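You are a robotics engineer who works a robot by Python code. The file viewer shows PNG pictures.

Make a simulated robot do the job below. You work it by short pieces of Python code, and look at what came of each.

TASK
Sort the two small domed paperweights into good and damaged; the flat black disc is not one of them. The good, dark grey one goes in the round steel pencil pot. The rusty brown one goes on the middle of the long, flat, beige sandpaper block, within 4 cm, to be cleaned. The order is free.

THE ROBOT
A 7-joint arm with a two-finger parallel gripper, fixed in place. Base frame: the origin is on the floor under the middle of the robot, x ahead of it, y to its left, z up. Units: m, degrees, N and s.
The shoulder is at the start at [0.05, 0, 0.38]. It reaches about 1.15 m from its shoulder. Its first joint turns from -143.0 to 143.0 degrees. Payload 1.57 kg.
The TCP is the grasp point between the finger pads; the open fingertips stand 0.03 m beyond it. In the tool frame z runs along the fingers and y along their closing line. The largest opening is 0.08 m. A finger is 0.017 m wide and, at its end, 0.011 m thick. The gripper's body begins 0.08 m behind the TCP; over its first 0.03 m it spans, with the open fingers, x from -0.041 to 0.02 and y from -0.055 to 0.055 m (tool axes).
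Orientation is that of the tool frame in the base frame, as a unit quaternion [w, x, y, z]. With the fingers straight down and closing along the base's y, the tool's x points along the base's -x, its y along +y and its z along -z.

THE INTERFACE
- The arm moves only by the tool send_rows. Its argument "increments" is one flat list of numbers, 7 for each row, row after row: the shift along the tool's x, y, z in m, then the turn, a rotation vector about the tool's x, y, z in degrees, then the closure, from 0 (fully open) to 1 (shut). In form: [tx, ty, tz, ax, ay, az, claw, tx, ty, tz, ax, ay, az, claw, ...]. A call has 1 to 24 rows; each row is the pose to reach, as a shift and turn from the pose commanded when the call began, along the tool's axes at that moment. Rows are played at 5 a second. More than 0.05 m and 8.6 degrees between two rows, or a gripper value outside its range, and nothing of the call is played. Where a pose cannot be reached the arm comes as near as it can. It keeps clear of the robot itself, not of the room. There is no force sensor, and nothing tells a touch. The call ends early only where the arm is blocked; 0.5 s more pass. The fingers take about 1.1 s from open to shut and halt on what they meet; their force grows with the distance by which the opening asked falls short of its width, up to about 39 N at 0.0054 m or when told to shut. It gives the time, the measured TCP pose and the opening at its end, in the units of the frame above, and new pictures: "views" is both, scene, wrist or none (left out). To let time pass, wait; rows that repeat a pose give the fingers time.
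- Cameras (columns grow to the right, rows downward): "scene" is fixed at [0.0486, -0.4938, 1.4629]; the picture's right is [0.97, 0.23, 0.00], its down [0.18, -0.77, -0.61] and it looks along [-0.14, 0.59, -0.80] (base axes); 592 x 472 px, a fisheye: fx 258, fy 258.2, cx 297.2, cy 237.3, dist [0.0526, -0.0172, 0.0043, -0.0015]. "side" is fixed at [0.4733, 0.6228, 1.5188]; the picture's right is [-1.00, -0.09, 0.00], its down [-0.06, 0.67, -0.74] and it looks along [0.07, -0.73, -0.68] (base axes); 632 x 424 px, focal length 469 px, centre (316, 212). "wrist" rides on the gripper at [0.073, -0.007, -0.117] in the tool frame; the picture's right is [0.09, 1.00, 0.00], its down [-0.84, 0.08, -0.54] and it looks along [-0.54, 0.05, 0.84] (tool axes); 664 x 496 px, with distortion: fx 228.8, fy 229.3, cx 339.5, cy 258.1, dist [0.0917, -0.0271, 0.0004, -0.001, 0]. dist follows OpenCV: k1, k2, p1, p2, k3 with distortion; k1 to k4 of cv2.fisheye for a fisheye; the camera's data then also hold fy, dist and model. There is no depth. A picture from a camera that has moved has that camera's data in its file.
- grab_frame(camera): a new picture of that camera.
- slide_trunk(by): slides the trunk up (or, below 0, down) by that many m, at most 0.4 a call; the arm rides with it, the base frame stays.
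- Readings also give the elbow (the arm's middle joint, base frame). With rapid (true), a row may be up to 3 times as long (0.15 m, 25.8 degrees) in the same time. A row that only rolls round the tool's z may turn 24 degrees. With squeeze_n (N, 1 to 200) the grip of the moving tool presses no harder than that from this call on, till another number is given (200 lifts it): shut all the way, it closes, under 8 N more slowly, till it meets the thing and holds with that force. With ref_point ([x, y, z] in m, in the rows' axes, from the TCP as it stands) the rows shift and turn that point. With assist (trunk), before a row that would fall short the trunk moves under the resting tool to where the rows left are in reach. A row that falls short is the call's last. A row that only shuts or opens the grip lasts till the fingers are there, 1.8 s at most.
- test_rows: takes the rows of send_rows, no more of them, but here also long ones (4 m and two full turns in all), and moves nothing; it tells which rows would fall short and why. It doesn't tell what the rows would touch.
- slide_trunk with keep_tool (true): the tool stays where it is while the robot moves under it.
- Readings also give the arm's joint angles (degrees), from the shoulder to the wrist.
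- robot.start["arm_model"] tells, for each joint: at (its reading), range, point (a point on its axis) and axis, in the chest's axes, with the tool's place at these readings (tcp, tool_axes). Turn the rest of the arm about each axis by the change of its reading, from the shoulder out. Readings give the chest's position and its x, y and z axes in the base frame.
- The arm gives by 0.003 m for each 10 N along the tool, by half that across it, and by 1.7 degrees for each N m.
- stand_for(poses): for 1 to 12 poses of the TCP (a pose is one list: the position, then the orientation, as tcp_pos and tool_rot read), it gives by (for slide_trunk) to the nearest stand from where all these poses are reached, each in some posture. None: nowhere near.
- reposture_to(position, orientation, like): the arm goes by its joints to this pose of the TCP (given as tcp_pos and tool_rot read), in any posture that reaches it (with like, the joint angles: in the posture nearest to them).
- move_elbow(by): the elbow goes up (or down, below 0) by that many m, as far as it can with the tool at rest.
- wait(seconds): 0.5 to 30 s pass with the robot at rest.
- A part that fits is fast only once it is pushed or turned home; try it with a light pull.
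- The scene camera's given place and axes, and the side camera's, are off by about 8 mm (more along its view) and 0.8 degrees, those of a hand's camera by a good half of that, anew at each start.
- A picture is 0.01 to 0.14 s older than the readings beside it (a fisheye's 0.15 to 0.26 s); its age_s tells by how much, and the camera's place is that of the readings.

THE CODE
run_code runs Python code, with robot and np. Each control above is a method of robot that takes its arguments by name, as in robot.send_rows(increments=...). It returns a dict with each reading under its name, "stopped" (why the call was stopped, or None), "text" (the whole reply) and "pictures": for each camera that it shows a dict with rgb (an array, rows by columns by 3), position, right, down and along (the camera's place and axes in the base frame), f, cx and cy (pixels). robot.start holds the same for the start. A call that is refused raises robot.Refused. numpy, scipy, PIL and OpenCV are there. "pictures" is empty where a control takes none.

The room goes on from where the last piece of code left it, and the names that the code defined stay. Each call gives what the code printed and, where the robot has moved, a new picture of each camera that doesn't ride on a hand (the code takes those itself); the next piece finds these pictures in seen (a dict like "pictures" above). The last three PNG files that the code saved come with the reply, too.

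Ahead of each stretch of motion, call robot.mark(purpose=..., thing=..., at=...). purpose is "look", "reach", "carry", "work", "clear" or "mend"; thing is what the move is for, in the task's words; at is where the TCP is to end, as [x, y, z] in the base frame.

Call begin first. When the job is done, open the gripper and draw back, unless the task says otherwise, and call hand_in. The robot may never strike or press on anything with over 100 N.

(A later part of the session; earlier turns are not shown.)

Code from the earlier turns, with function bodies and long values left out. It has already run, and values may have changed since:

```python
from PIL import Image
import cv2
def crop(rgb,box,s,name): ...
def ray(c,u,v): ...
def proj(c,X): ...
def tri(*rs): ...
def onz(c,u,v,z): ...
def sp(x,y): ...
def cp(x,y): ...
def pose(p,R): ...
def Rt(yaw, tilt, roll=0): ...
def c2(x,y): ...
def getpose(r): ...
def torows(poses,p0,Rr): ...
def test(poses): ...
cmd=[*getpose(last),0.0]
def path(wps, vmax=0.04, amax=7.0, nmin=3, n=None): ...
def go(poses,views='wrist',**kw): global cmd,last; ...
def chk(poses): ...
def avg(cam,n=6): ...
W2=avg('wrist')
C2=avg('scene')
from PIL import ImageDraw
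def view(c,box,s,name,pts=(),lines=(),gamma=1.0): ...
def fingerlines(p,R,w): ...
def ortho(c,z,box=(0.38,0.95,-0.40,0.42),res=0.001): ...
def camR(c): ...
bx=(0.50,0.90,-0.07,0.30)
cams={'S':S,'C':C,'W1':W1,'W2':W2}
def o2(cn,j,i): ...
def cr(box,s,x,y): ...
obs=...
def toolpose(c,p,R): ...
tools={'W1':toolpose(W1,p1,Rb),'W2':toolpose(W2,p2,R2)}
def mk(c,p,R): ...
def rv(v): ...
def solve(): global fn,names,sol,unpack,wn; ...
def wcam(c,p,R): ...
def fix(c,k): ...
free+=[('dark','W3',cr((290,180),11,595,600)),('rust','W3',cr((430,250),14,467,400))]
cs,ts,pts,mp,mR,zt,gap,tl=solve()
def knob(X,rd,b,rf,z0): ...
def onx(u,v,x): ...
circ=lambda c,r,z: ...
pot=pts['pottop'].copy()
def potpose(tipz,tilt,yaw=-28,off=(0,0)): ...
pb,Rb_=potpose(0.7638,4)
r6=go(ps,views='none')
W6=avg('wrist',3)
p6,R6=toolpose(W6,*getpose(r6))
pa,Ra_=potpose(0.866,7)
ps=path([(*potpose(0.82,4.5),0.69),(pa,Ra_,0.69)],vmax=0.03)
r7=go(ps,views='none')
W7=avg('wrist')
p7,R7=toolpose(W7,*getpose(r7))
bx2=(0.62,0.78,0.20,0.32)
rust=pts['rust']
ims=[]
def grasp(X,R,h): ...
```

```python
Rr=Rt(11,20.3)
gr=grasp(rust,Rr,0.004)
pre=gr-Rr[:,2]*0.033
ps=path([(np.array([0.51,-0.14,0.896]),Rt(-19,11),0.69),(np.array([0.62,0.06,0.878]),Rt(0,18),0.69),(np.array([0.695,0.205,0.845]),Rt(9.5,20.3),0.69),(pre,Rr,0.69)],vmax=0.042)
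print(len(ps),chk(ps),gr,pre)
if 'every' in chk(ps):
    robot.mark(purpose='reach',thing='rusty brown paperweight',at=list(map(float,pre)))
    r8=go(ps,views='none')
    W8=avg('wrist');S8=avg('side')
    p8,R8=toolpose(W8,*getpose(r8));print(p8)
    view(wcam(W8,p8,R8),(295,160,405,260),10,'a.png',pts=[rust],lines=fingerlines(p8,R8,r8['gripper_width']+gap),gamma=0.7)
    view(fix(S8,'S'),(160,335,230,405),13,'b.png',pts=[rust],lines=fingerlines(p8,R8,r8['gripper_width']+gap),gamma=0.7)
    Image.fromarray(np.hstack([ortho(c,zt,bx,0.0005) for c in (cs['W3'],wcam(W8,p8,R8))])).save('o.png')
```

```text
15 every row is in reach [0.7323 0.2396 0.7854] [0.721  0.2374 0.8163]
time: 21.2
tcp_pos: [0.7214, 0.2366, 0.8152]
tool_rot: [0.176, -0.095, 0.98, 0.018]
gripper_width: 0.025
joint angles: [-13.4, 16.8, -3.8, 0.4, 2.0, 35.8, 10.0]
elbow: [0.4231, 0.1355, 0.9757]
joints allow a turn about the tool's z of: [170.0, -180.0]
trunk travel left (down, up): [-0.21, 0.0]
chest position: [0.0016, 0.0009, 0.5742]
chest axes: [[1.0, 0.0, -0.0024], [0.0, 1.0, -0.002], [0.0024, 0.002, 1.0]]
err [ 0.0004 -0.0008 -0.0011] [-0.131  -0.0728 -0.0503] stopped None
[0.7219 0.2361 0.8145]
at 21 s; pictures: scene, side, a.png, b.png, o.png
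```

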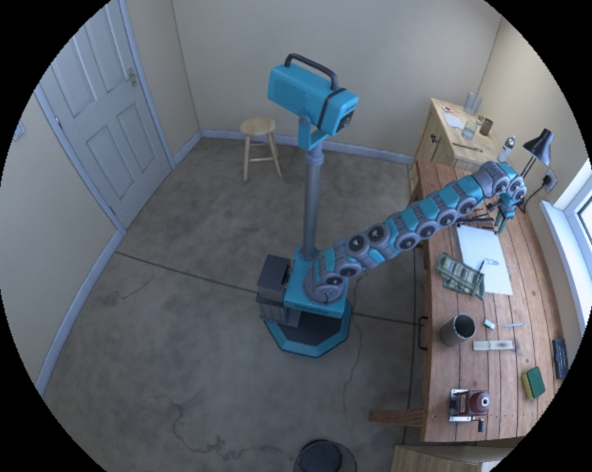

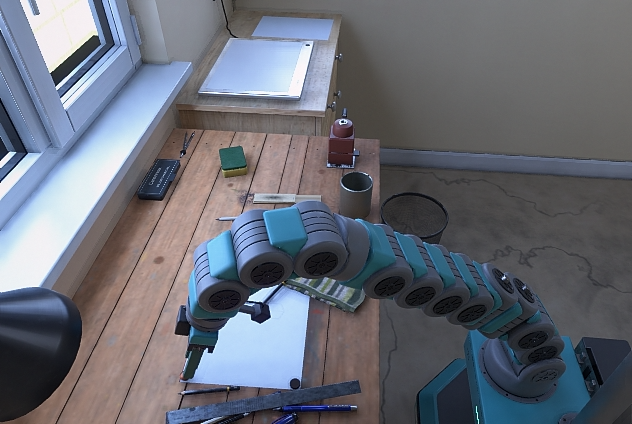

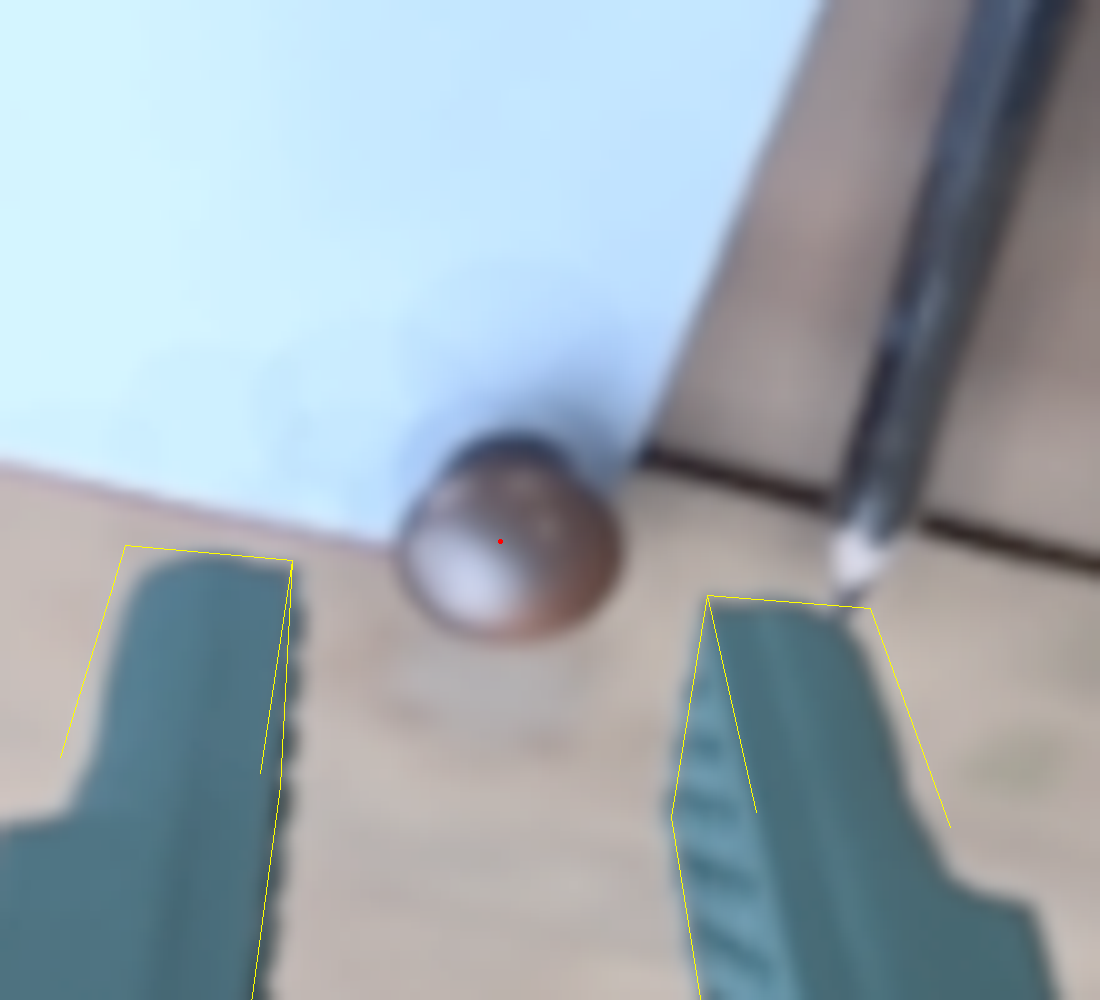

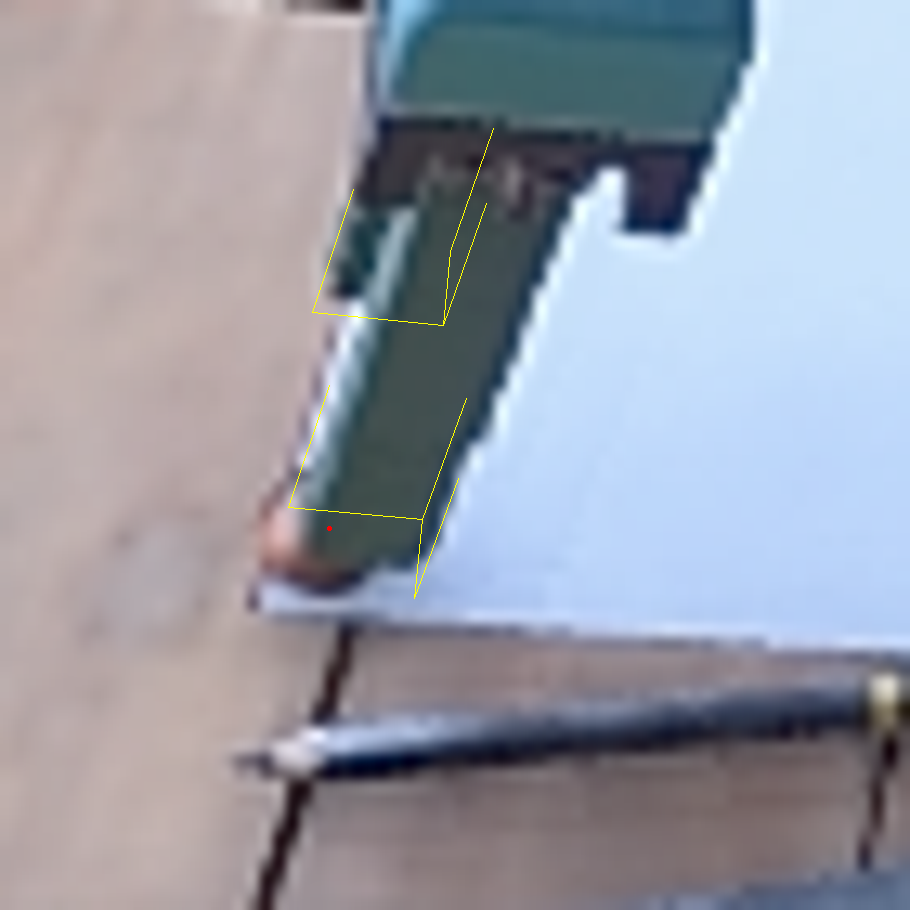

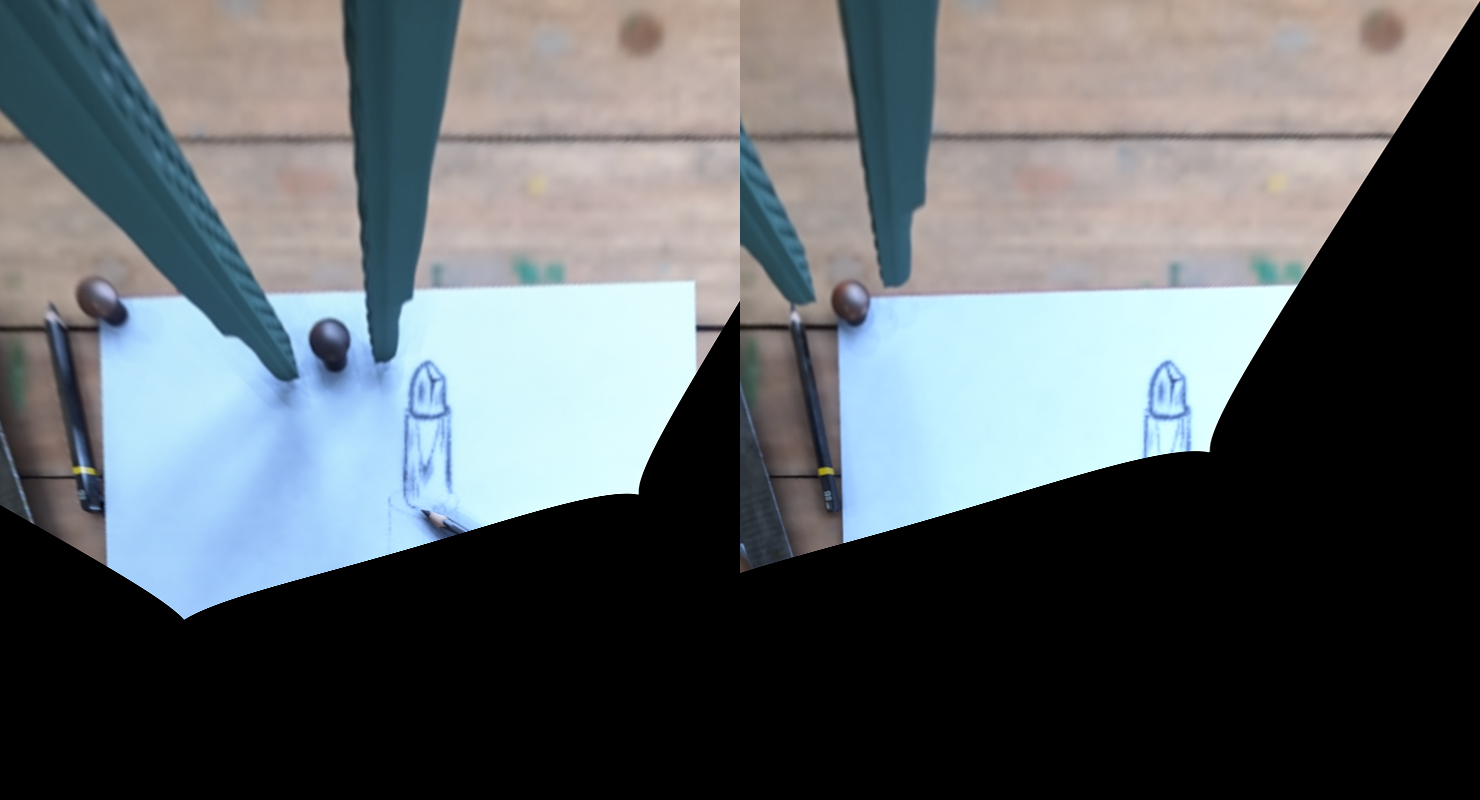

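```python
def addview(nm,c,p,R,ref,keys,extra=()):
    cams[nm]=c;tools[nm]=(p,R);cn=wcam(c,p,R)
    items=[(k,pts[k]) for k in keys]+list(extra)
    for k,X in items:
        b1=(X[0]-.012,X[0]+.012,X[1]-.012,X[1]+.012);b2=(X[0]-.017,X[0]+.017,X[1]-.017,X[1]+.017)
        A=cv2.cvtColor(ortho(cs[ref],zt,b1,0.00025)[:96,:96],cv2.COLOR_RGB2GRAY).astype(np.float32)
        B=cv2.cvtColor(ortho(cn,zt,b2,0.00025)[:136,:136],cv2.COLOR_RGB2GRAY).astype(np.float32)
        m=cv2.matchTemplate(B,A,cv2.TM_CCOEFF_NORMED);_,mx,_,l=cv2.minMaxLoc(m)
        d=np.array([-(l[1]-20),-(l[0]-20),0])*0.00025
        print(k,round(mx,3),d)
        if mx>0.9:
            old=[o for o in obs if o[0]==k and o[1]==ref]
            if old:X=onz(cs[ref],*old[0][2],zt)
            else:obs.append((k,ref,proj(cs[ref],X)[0]))
            obs.append((k,nm,proj(cn,X+d)[0]))
o3=lambda j,i:np.array([0.8995-0.0005*i,0.2995-0.0005*j,zt])
addview('W8',W8,p8,R8,'W3',['knot','dtip','yel'],[('green',o3(530,272)),('green2',o3(438,275)),('neck',o3(427,412))])
free+=[('rust','W8',cr((295,160),10,511,549))]
obs.append(('l1','W8',cr((295,160),10,641,458)))
cs,ts,pts,mp,mR,zt,gap,tl=solve()
p,R=ts['W8'];rust=pts['rust'];print(p,cmd[0],'rust in tool',R.T@(rust-p),'h',rust[2]-zt)
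for uv in [(838,490),(925,500),(858,420),(942,420),(845,610)]:
    print(R.T@(onz(cs['W8'],*cr((295,160),10,*uv),zt+0.0037)-p))
view(cs['W8'],(325,193,370,233),18,'a.png',lines=knob(rust,.009,.004,.0058,zt),gamma=0.7)
```

```text
knot 0.998 [ 0.0018 -0.0005  0.    ]
dtip 0.994 [0. 0. 0.]
yel 0.991 [0.001  0.0008 0.    ]
green 0.989 [0.     0.0018 0.    ]
green2 0.878 [0.     0.0013 0.    ]
neck 0.986 [0. 0. 0.]
cost 28.476479841948485 199 zt 0.753381265485326 0.0013824594211771487 gap 0.002924709545118406 tl -0.00035908582529443564 mount [-0.0035 -0.0016  0.0039] [0.0007 0.0006 0.0015] [-0.0037 -0.534   0.1911]
S [ 0.0008  0.0056 -0.0023] [-0.2013 -0.1121  0.2785] C [0.0064 0.0029 0.0008] [-0.2949 -0.119  -0.0913]
blk_far_L [ 0.7147 -0.2227  0.7572] [0.0021 0.0021 0.0023]
blk_far_R [ 0.7173 -0.2537  0.7608] [0.002  0.0022 0.0022]
blk_near_L [ 0.5475 -0.2359  0.7574] [0.0019 0.0022 0.0022]
blk_near_R [ 0.5501 -0.2667  0.757 ] [0.0019 0.0023 0.0022]
dark [0.7186 0.1321 0.7646] [0.0012 0.0006 0.0016]
pottop [ 0.4652 -0.225   0.8412] [0.0018 0.0023 0.0021]
rust [0.7411 0.2417 0.7613] [0.0012 0.0008 0.0015]
sharp [ 0.5088 -0.4348  0.8682] [0.0023 0.0029 0.0021]
big ('blk_far_L', 'C') [-2.113  -0.3056]
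[-0.5 -0.6  0.4 -0.8 -1.   0.8  0.3 -0.1  0.4 -0.5 -0.3  0.9  0.6 -0.1
 -1.2  0.8 -0.6 -1.5 -0.7 -1.1  0.3  0.8]
[0.722  0.2356 0.8144] [0.721  0.2374 0.8163] rust in tool [-0.0002  0.0022  0.0567] h 0.007941196224924063
[0.0057 0.0273 0.059 ]
[0.0055 0.0343 0.0592]
[0.0122 0.0273 0.0566]
[0.0128 0.0335 0.0564]
[-0.0061  0.0307  0.0634]
at 21 s; pictures: a.png
```

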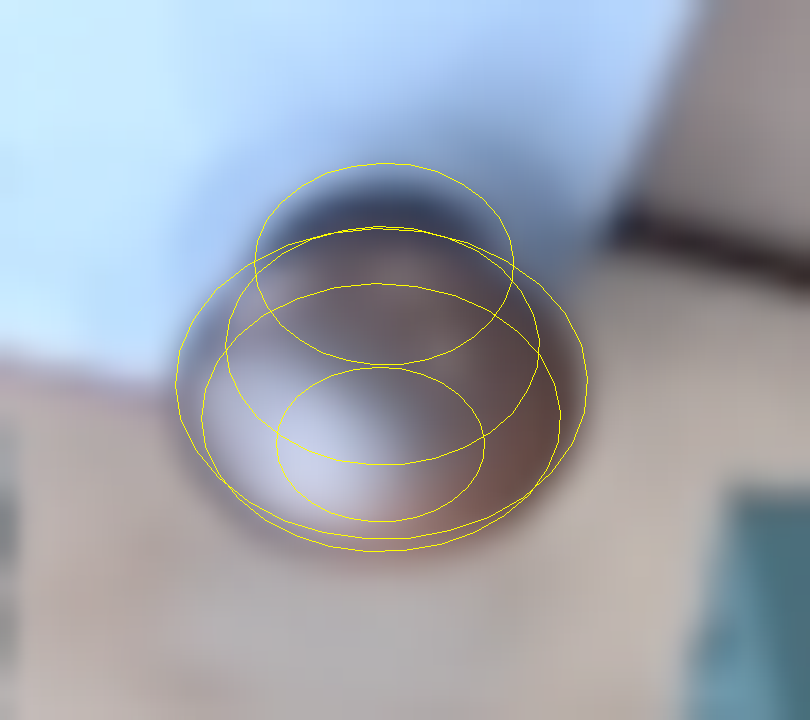

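```python
cmd[0]=ts['W8'][0].copy()
X=rust+np.array([0.0004,0,-0.0005])-Rr[:,0]*0.002-Rr[:,1]*0.0004
gr=grasp(X,Rr,0.0038)
print(gr,Rr.T@(rust-gr))
ps=path([(gr,Rr,0.69)],vmax=0.012)
print(len(ps),chk(ps))
robot.mark(purpose='reach',thing='rusty brown paperweight',at=list(map(float,gr)))
r9=go(ps,views='none')
W9=avg('wrist');S9=avg('side')
p9,R9=toolpose(W9,*getpose(r9));print(p9)
view(wcam(W9,p9,R9),(300,185,400,265),11,'a.png',pts=[rust],lines=fingerlines(p9,R9,r9['gripper_width']+gap),gamma=0.7)
view(fix(S9,'S'),(160,345,230,405),13,'b.png',pts=[rust],lines=fingerlines(p9,R9,r9['gripper_width']+gap),gamma=0.7)
addview('W9',W9,p9,R9,'W3',['knot','dtip','yel'],[('green',o3(530,272)),('neck',o3(427,412))])
```

```text
[0.7348 0.24   0.7853] [0.0022 0.0005 0.0248]
5 every row is in reach
time: 22.5
tcp_pos: [0.7328, 0.2408, 0.7856]
tool_rot: [0.176, -0.095, 0.98, 0.018]
gripper_width: 0.025
joint angles: [-13.3, 16.8, -4.1, 2.0, 2.1, 33.7, 10.2]
elbow: [0.4289, 0.138, 0.9642]
joints allow a turn about the tool's z of: [170.0, -180.0]
trunk travel left (down, up): [-0.21, 0.0]
chest position: [0.0017, 0.0009, 0.5742]
chest axes: [[1.0, 0.0, -0.0026], [0.0, 1.0, -0.0021], [0.0026, 0.0021, 1.0]]
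err [-0.002   0.0008  0.0003] [-0.131  -0.0728 -0.0503] stopped None
[0.7329 0.2408 0.786 ]
knot 0.0 [-0.005 -0.005  0.   ]
dtip 0.314 [-0.0015  0.      0.    ]
yel 0.434 [-0.0008  0.0005  0.    ]
green 0.0 [-0.0023 -0.0033  0.    ]
neck 0.054 [-0.005 -0.005  0.   ]
at 23 s; pictures: scene, side, a.png, b.png
```

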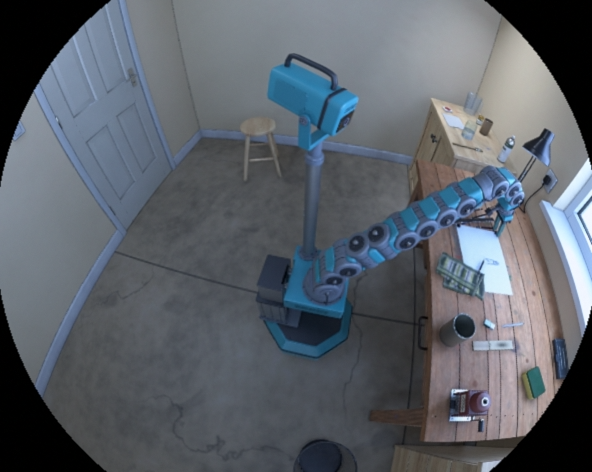

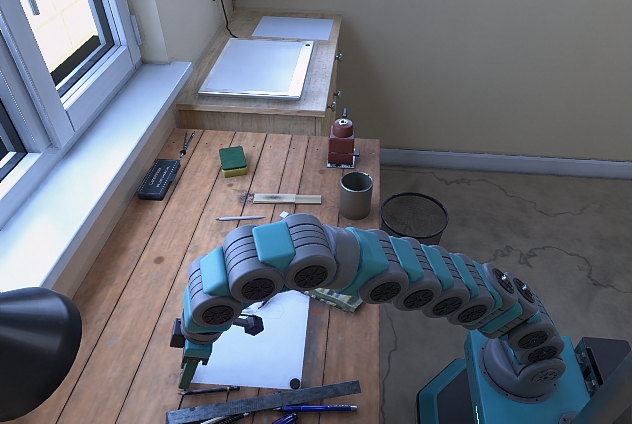

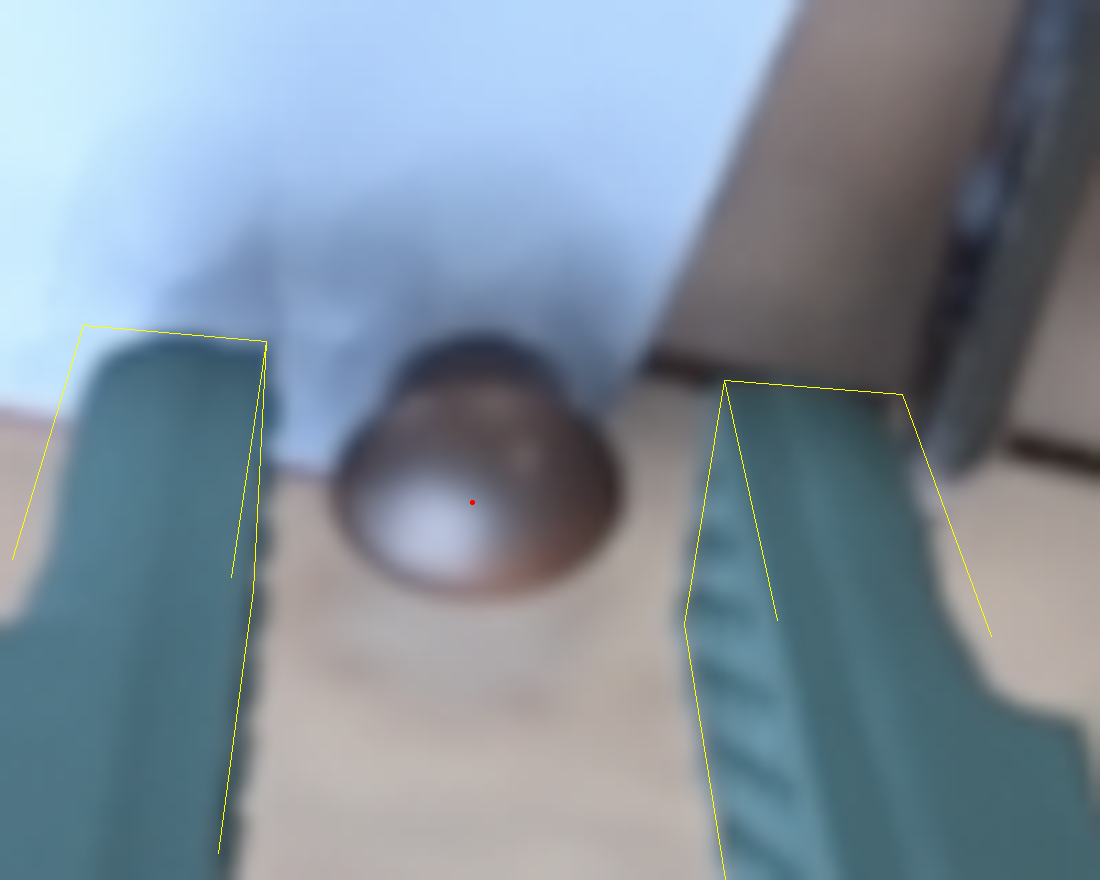

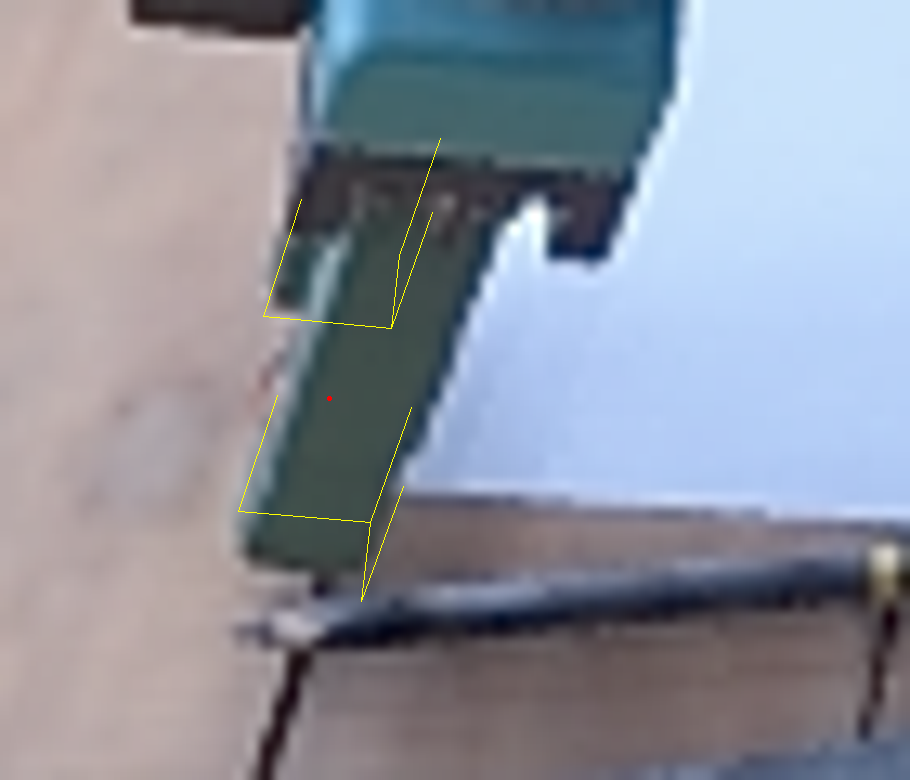

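```python
o,d=ray(mk(W2,mp,mR),*cr((300,185),11,480,490))
for zz in (0.023,0.025,0.027):
    q=o+d*(zz-o[2])/d[2];print(q,(cmd[0]+cmd[1]@q)-[0,0,zt])
r10=go([(cmd[0],cmd[1],1.0)],views='none',squeeze_n=15)
W10=avg('wrist',4)
view(W10,(300,185,400,265),9,'a.png',gamma=0.7)
bb=(0.52,0.74,-0.30,-0.19)
Image.fromarray(np.hstack([ortho(c,0.760,bb,0.00025) for c in (fix(S9,'S'),fix(C2,'C'),cs['W1'])])).save('o.png')
view(S9,(245,185,330,212),16,'b.png')
```

```text
[ 0.0033 -0.0006  0.023 ] [0.7397 0.2404 0.0092]
[ 0.0023 -0.0004  0.025 ] [0.7413 0.2408 0.0077]
[ 0.0013 -0.0003  0.027 ] [0.7428 0.2412 0.0062]
time: 23.9
tcp_pos: [0.7327, 0.2411, 0.7854]
tool_rot: [0.175, -0.094, 0.98, 0.017]
gripper_width: 0.0171
joint angles: [-13.3, 16.9, -4.1, 1.8, 2.0, 33.9, 10.3]
elbow: [0.4301, 0.1359, 0.9639]
joints allow a turn about the tool's z of: [170.0, -180.0]
trunk travel left (down, up): [-0.21, 0.0]
chest position: [0.0016, 0.0009, 0.5742]
chest axes: [[1.0, 0.0, -0.0025], [0.0, 1.0, -0.0021], [0.0025, 0.0021, 1.0]]
err [-0.0021  0.0011  0.0001] [-0.0095  0.0483  0.0438] stopped None
at 24 s; pictures: scene, side, a.png, o.png, b.png
```

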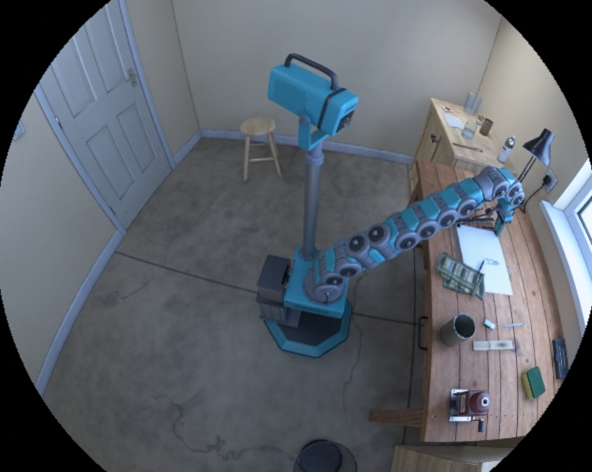

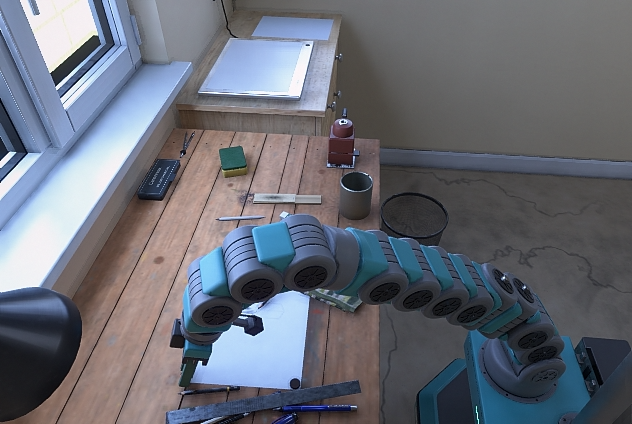

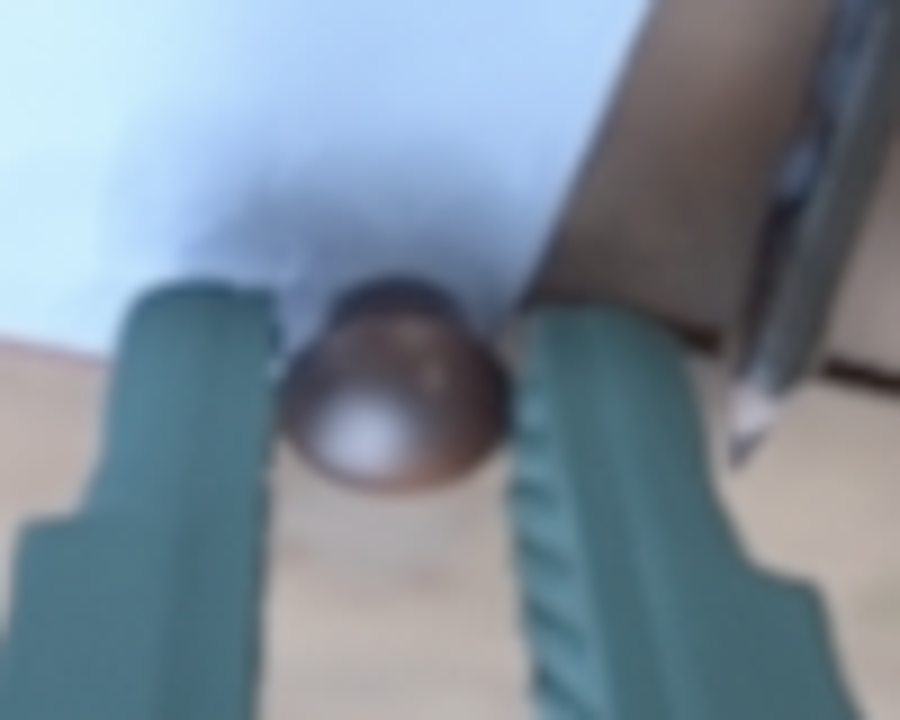

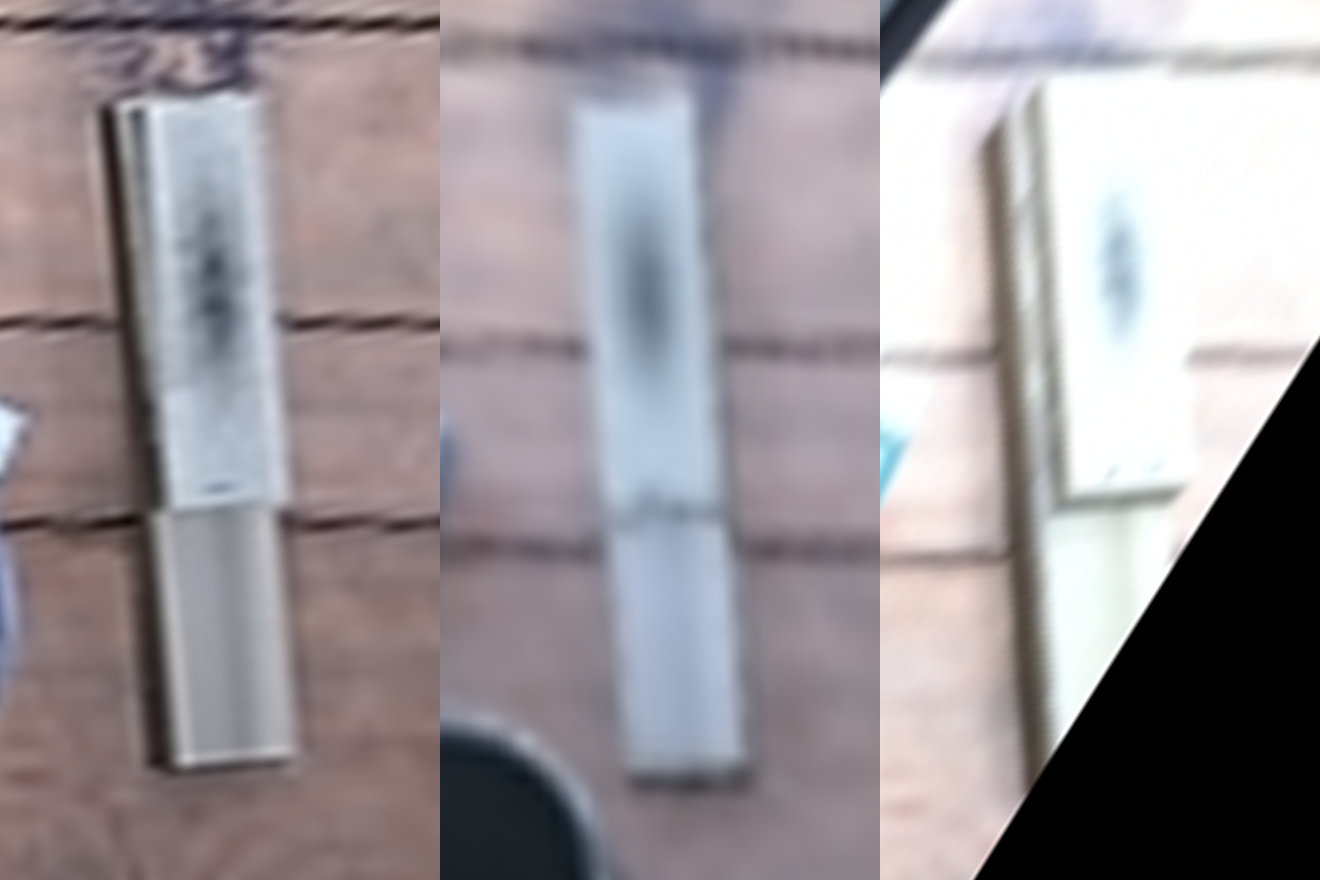

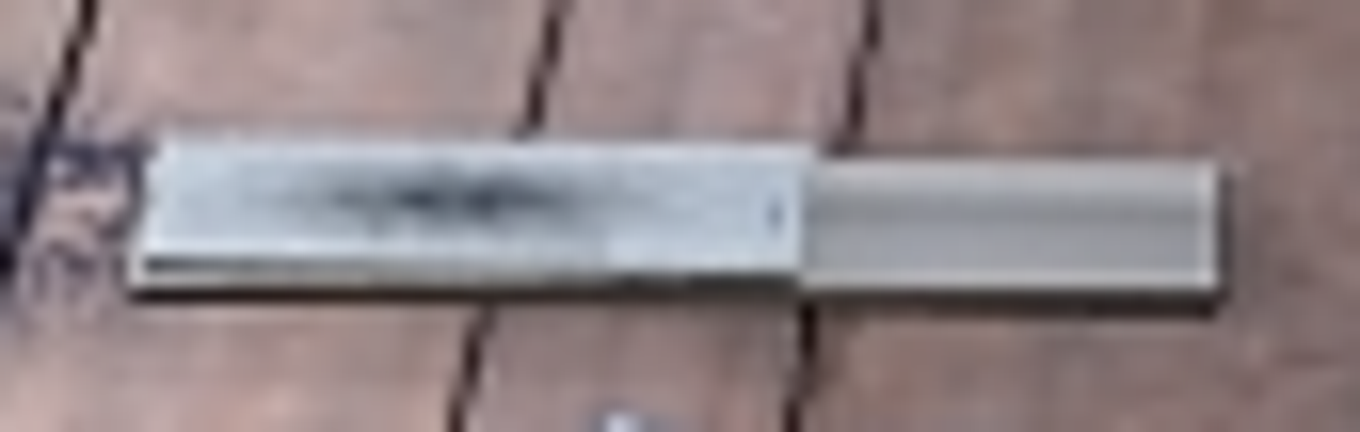

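```python
foot=np.array([0.7413,0.2408,zt])
foot_t=cmd[1].T@(foot-cmd[0]);print(foot_t)
Rp=Rt(-30,20.3)
tgt=np.array([0.634,-0.245,0.7615])
gp=tgt-Rp@foot_t
prep=gp+[0,0,0.026]
ps=path([(gr+[-0.007,-0.002,0.035],Rr,1),(np.array([0.695,0.13,0.845]),Rt(3,20.3),1),(np.array([0.645,-0.15,0.842]),Rt(-23,20.3),1),(prep,Rp,1)],vmax=0.042)
print(len(ps),chk(ps+[(gp,Rp,1)]),gp)
if 'every' in chk(ps+[(gp,Rp,1)]):
    robot.mark(purpose='carry',thing='rusty brown paperweight',at=list(map(float,prep)))
    r11=go(ps,views='none')
    W11=avg('wrist');S11=avg('side');C11=avg('scene')
    p11,R11=toolpose(W11,*getpose(r11));print(p11)
    view(wcam(W11,p11,R11),(230,90,450,300),5,'a.png',pts=[tgt],lines=[circ(tgt,.006,tgt[2])],gamma=0.9)
    Image.fromarray(W11['rgb']).resize((1328,992),Image.LANCZOS).save('w.png')
    Image.fromarray(np.hstack([ortho(c,0.7615,bb,0.00025) for c in (fix(S9,'S'),fix(C2,'C'),wcam(W11,p11,R11))])).save('o.png')
```

```text
[ 0.0049 -0.0004  0.0322]
16 every row is in reach [ 0.6285 -0.2414  0.7934]
time: 28.1
tcp_pos: [0.6263, -0.2385, 0.8195]
tool_rot: [0.171, 0.254, 0.951, -0.048]
gripper_width: 0.0171
joint angles: [7.8, 8.8, 7.2, 11.0, -17.5, 29.4, 10.7]
elbow: [0.3236, -0.1155, 1.0403]
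joints allow a turn about the tool's z of: [160.0, -180.0]
trunk travel left (down, up): [-0.21, 0.0]
chest position: [0.0018, -0.0003, 0.5755]
chest axes: [[1.0, 0.0, -0.0017], [0.0, 1.0, -0.0001], [0.0017, 0.0001, 1.0]]
err [-0.0022  0.0029  0.0001] [ 0.2216 -0.1549 -0.1318] stopped None
[ 0.6268 -0.2388  0.8201]
at 28 s; pictures: scene, side, a.png, w.png, o.png
```

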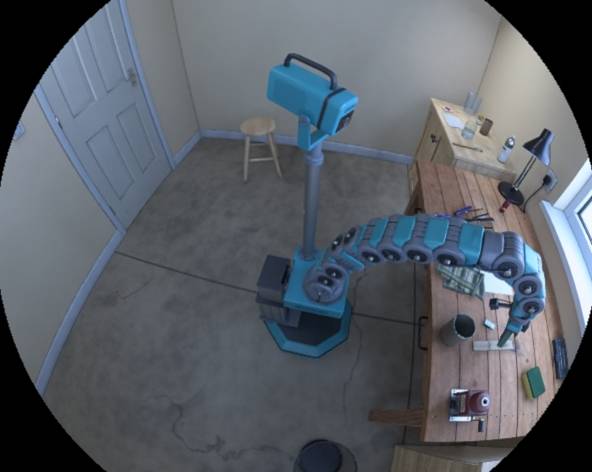

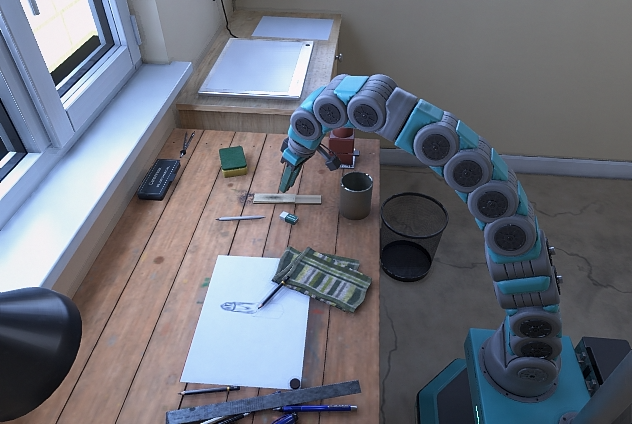

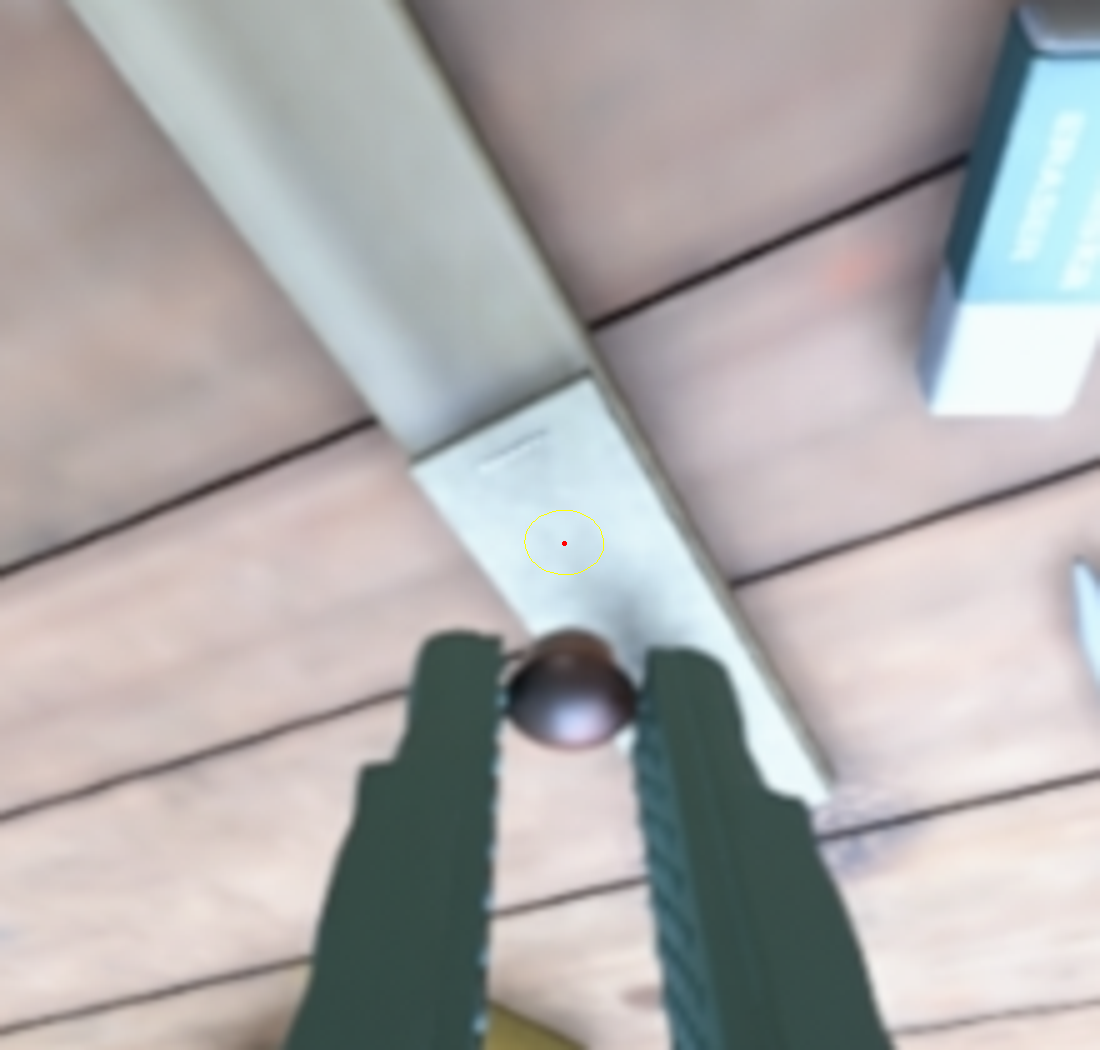

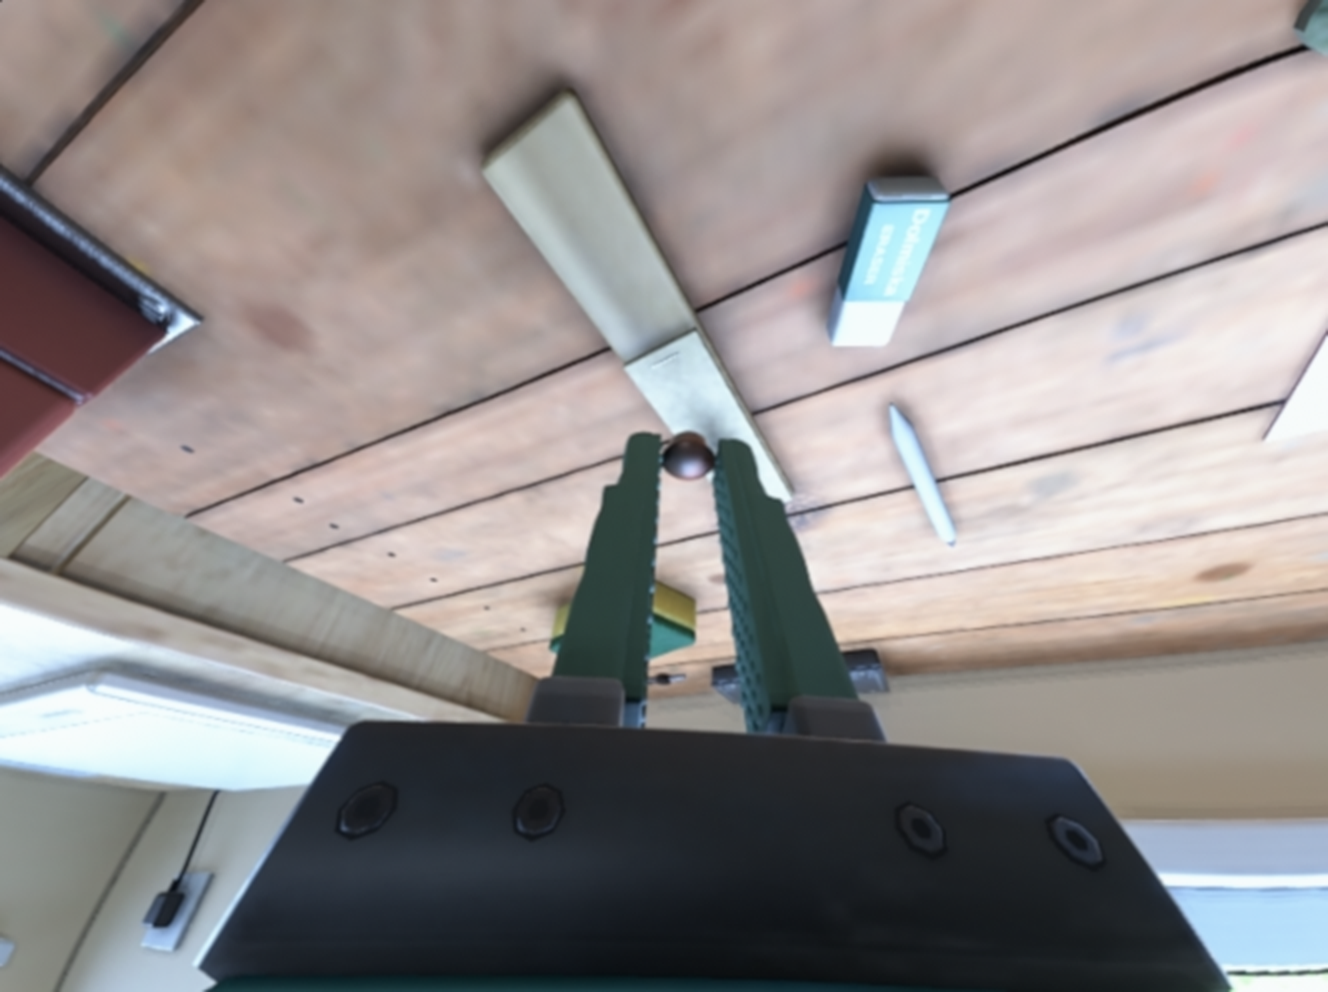

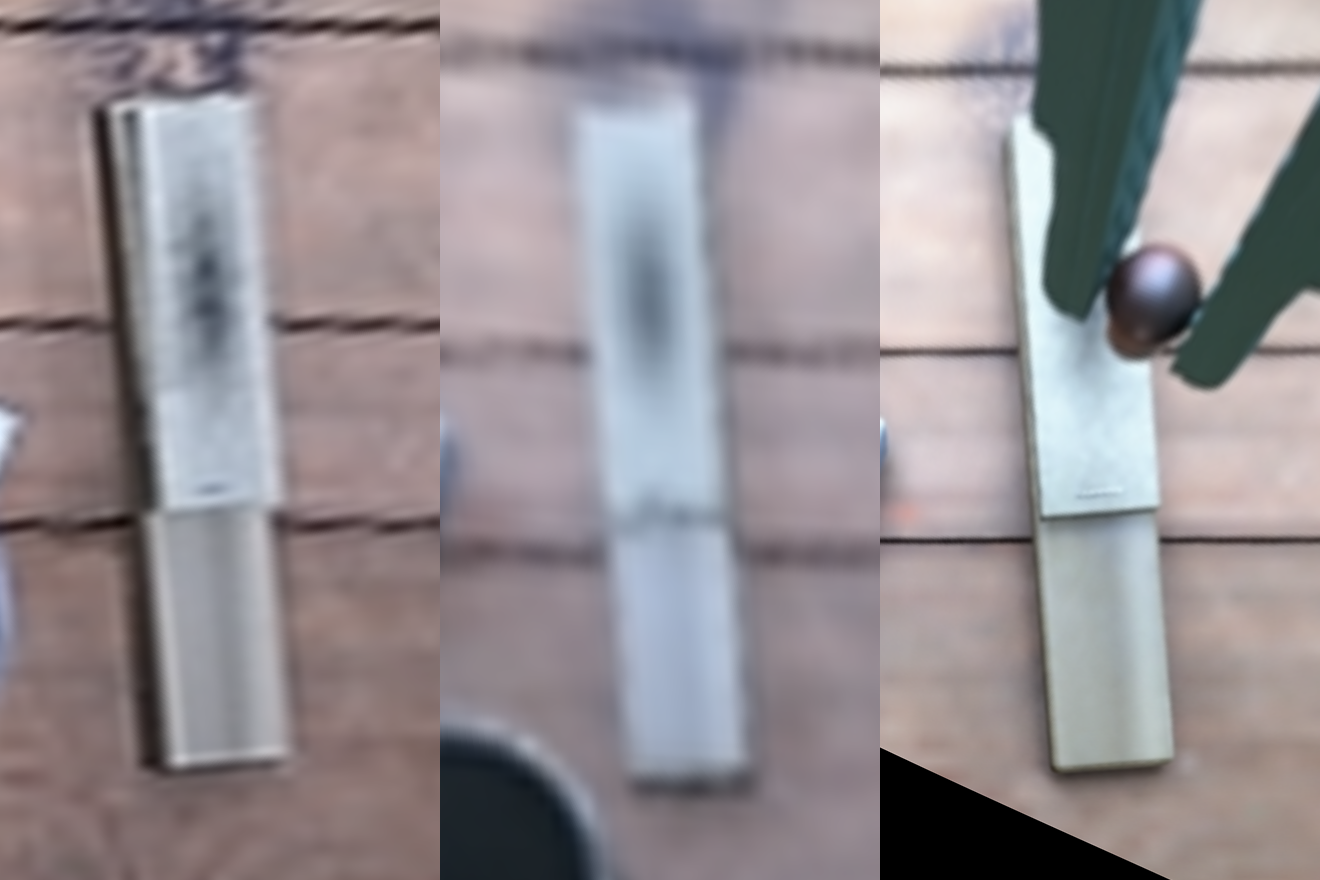

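```python
addview('W11',W11,p11,R11,'S',['knot','knot3'])
obs+=[('pc','W11',cr((0,0),2,1265,441)),('knot2','W11',cr((230,90),5,643,997)),('r1','W11',cr((0,0),2,1285,402))]
if not any(o[:2]==('knot3','W11') for o in obs):obs.append(('knot3','W11',cr((0,0),2,280,327)))
free[:]=[o for o in free if not o[0].startswith('blk')]
w1o=lambda j,i:proj(cs['W1'],[0.73975-0.00025*i,-0.19025-0.00025*j,0.760])[0]
sS=lambda x,y:cr((245,185),16,x,y)
free+=[('staple','S',sS(776,215)),('staple','W11',cr((230,90),5,513,450)),('staple','W1',w1o(253,471)),
('padR','S',sS(815,147)),('padR','W11',cr((230,90),5,413,468)),('padR','W1',w1o(304,482)),
('padL','S',sS(801,273)),('padL','W11',cr((230,90),5,589,376)),('padL','W1',w1o(186,491)),
('hR','S',sS(1222,162)),('hR','W11',cr((0,0),2,483,171)),('hL','S',sS(1217,291)),('hL','W11',cr((0,0),2,567,95))]
cs,ts,pts,mp,mR,zt,gap,tl=solve()
print(ts['W11'][0],cmd[0])
```

```text
knot 0.936 [-0.005  -0.0047  0.    ]
knot3 0.981 [-0.0003  0.0013  0.    ]
cost 35.41352847019638 231 zt 0.7529270780975431 0.0013329796848299126 gap 0.002895724415205514 tl -0.00028105104525999154 mount [-0.0033 -0.002   0.0043] [0.0006 0.0005 0.0013] [-0.165  -0.6458  0.2014]
S [ 0.0006  0.0064 -0.0027] [-0.2306 -0.1287  0.2736] C [0.0051 0.0042 0.0025] [-0.4378 -0.1637 -0.1253]
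dark [0.7189 0.1322 0.764 ] [0.0012 0.0006 0.0016]
hL [ 0.5484 -0.2363  0.7576] [0.001  0.0012 0.0029]
hR [ 0.5509 -0.2639  0.7603] [0.0011 0.002  0.0035]
padL [ 0.6119 -0.231   0.7608] [0.0013 0.001  0.0019]
padR [ 0.6142 -0.2598  0.7612] [0.0014 0.0013 0.0021]
pottop [ 0.4654 -0.2249  0.8411] [0.0014 0.002  0.002 ]
rust [0.7414 0.2419 0.7611] [0.0011 0.0007 0.0015]
sharp [ 0.5091 -0.435   0.8682] [0.0018 0.0022 0.0021]
staple [ 0.6168 -0.2451  0.762 ] [0.0014 0.0011 0.002 ]
[-0.5 -0.5  0.5 -0.9 -1.   0.7  0.3  0.   0.4 -0.6 -0.3  0.8  0.6  0.1
 -1.   0.7 -0.5 -1.8 -0.8 -1.   0.2  0.9]
[ 0.6269 -0.2389  0.8209] [ 0.6285 -0.2414  0.8194]
at 28 s; pictures: none, as the robot has not moved
```

```python
cmd[0]=ts['W11'][0].copy()-[0,0,0.0003]
tgt=np.array([0.634,-0.2438,0.7612])
gp=tgt-Rp@foot_t
ps=path([(gp,Rp,1)],vmax=0.01)
print(len(ps),chk(ps),gp)
robot.mark(purpose='carry',thing='rusty brown paperweight',at=list(map(float,gp)))
r12=go(ps,views='none')
W12=avg('wrist');S12=avg('side')
p12,R12=toolpose(W12,*getpose(r12));print(p12)
view(wcam(W12,p12,R12),(290,170,400,270),10,'a.png',pts=[tgt,pts['staple'],pts['padL'],pts['padR']],gamma=0.9)
view(S12,(255,170,325,215),16,'b.png',gamma=0.8)
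```

```text
5 every row is in reach [ 0.6285 -0.2402  0.7931]
time: 29.4
tcp_pos: [0.6286, -0.2402, 0.7927]
tool_rot: [0.171, 0.254, 0.951, -0.048]
gripper_width: 0.0171
joint angles: [8.5, 8.5, 7.4, 12.8, -17.9, 27.3, 11.9]
elbow: [0.3233, -0.1145, 1.0372]
joints allow a turn about the tool's z of: [160.0, -180.0]
trunk travel left (down, up): [-0.21, 0.0]
chest position: [0.0018, -0.0004, 0.5755]
chest axes: [[1.0, 0.0, -0.0017], [0.0, 1.0, 0.0], [0.0017, 0.0, 1.0]]
err [ 0.0001 -0.     -0.0004] [ 0.2216 -0.1549 -0.1318] stopped None
[ 0.6284 -0.24    0.793 ]
at 29 s; pictures: scene, side, a.png, b.png
```

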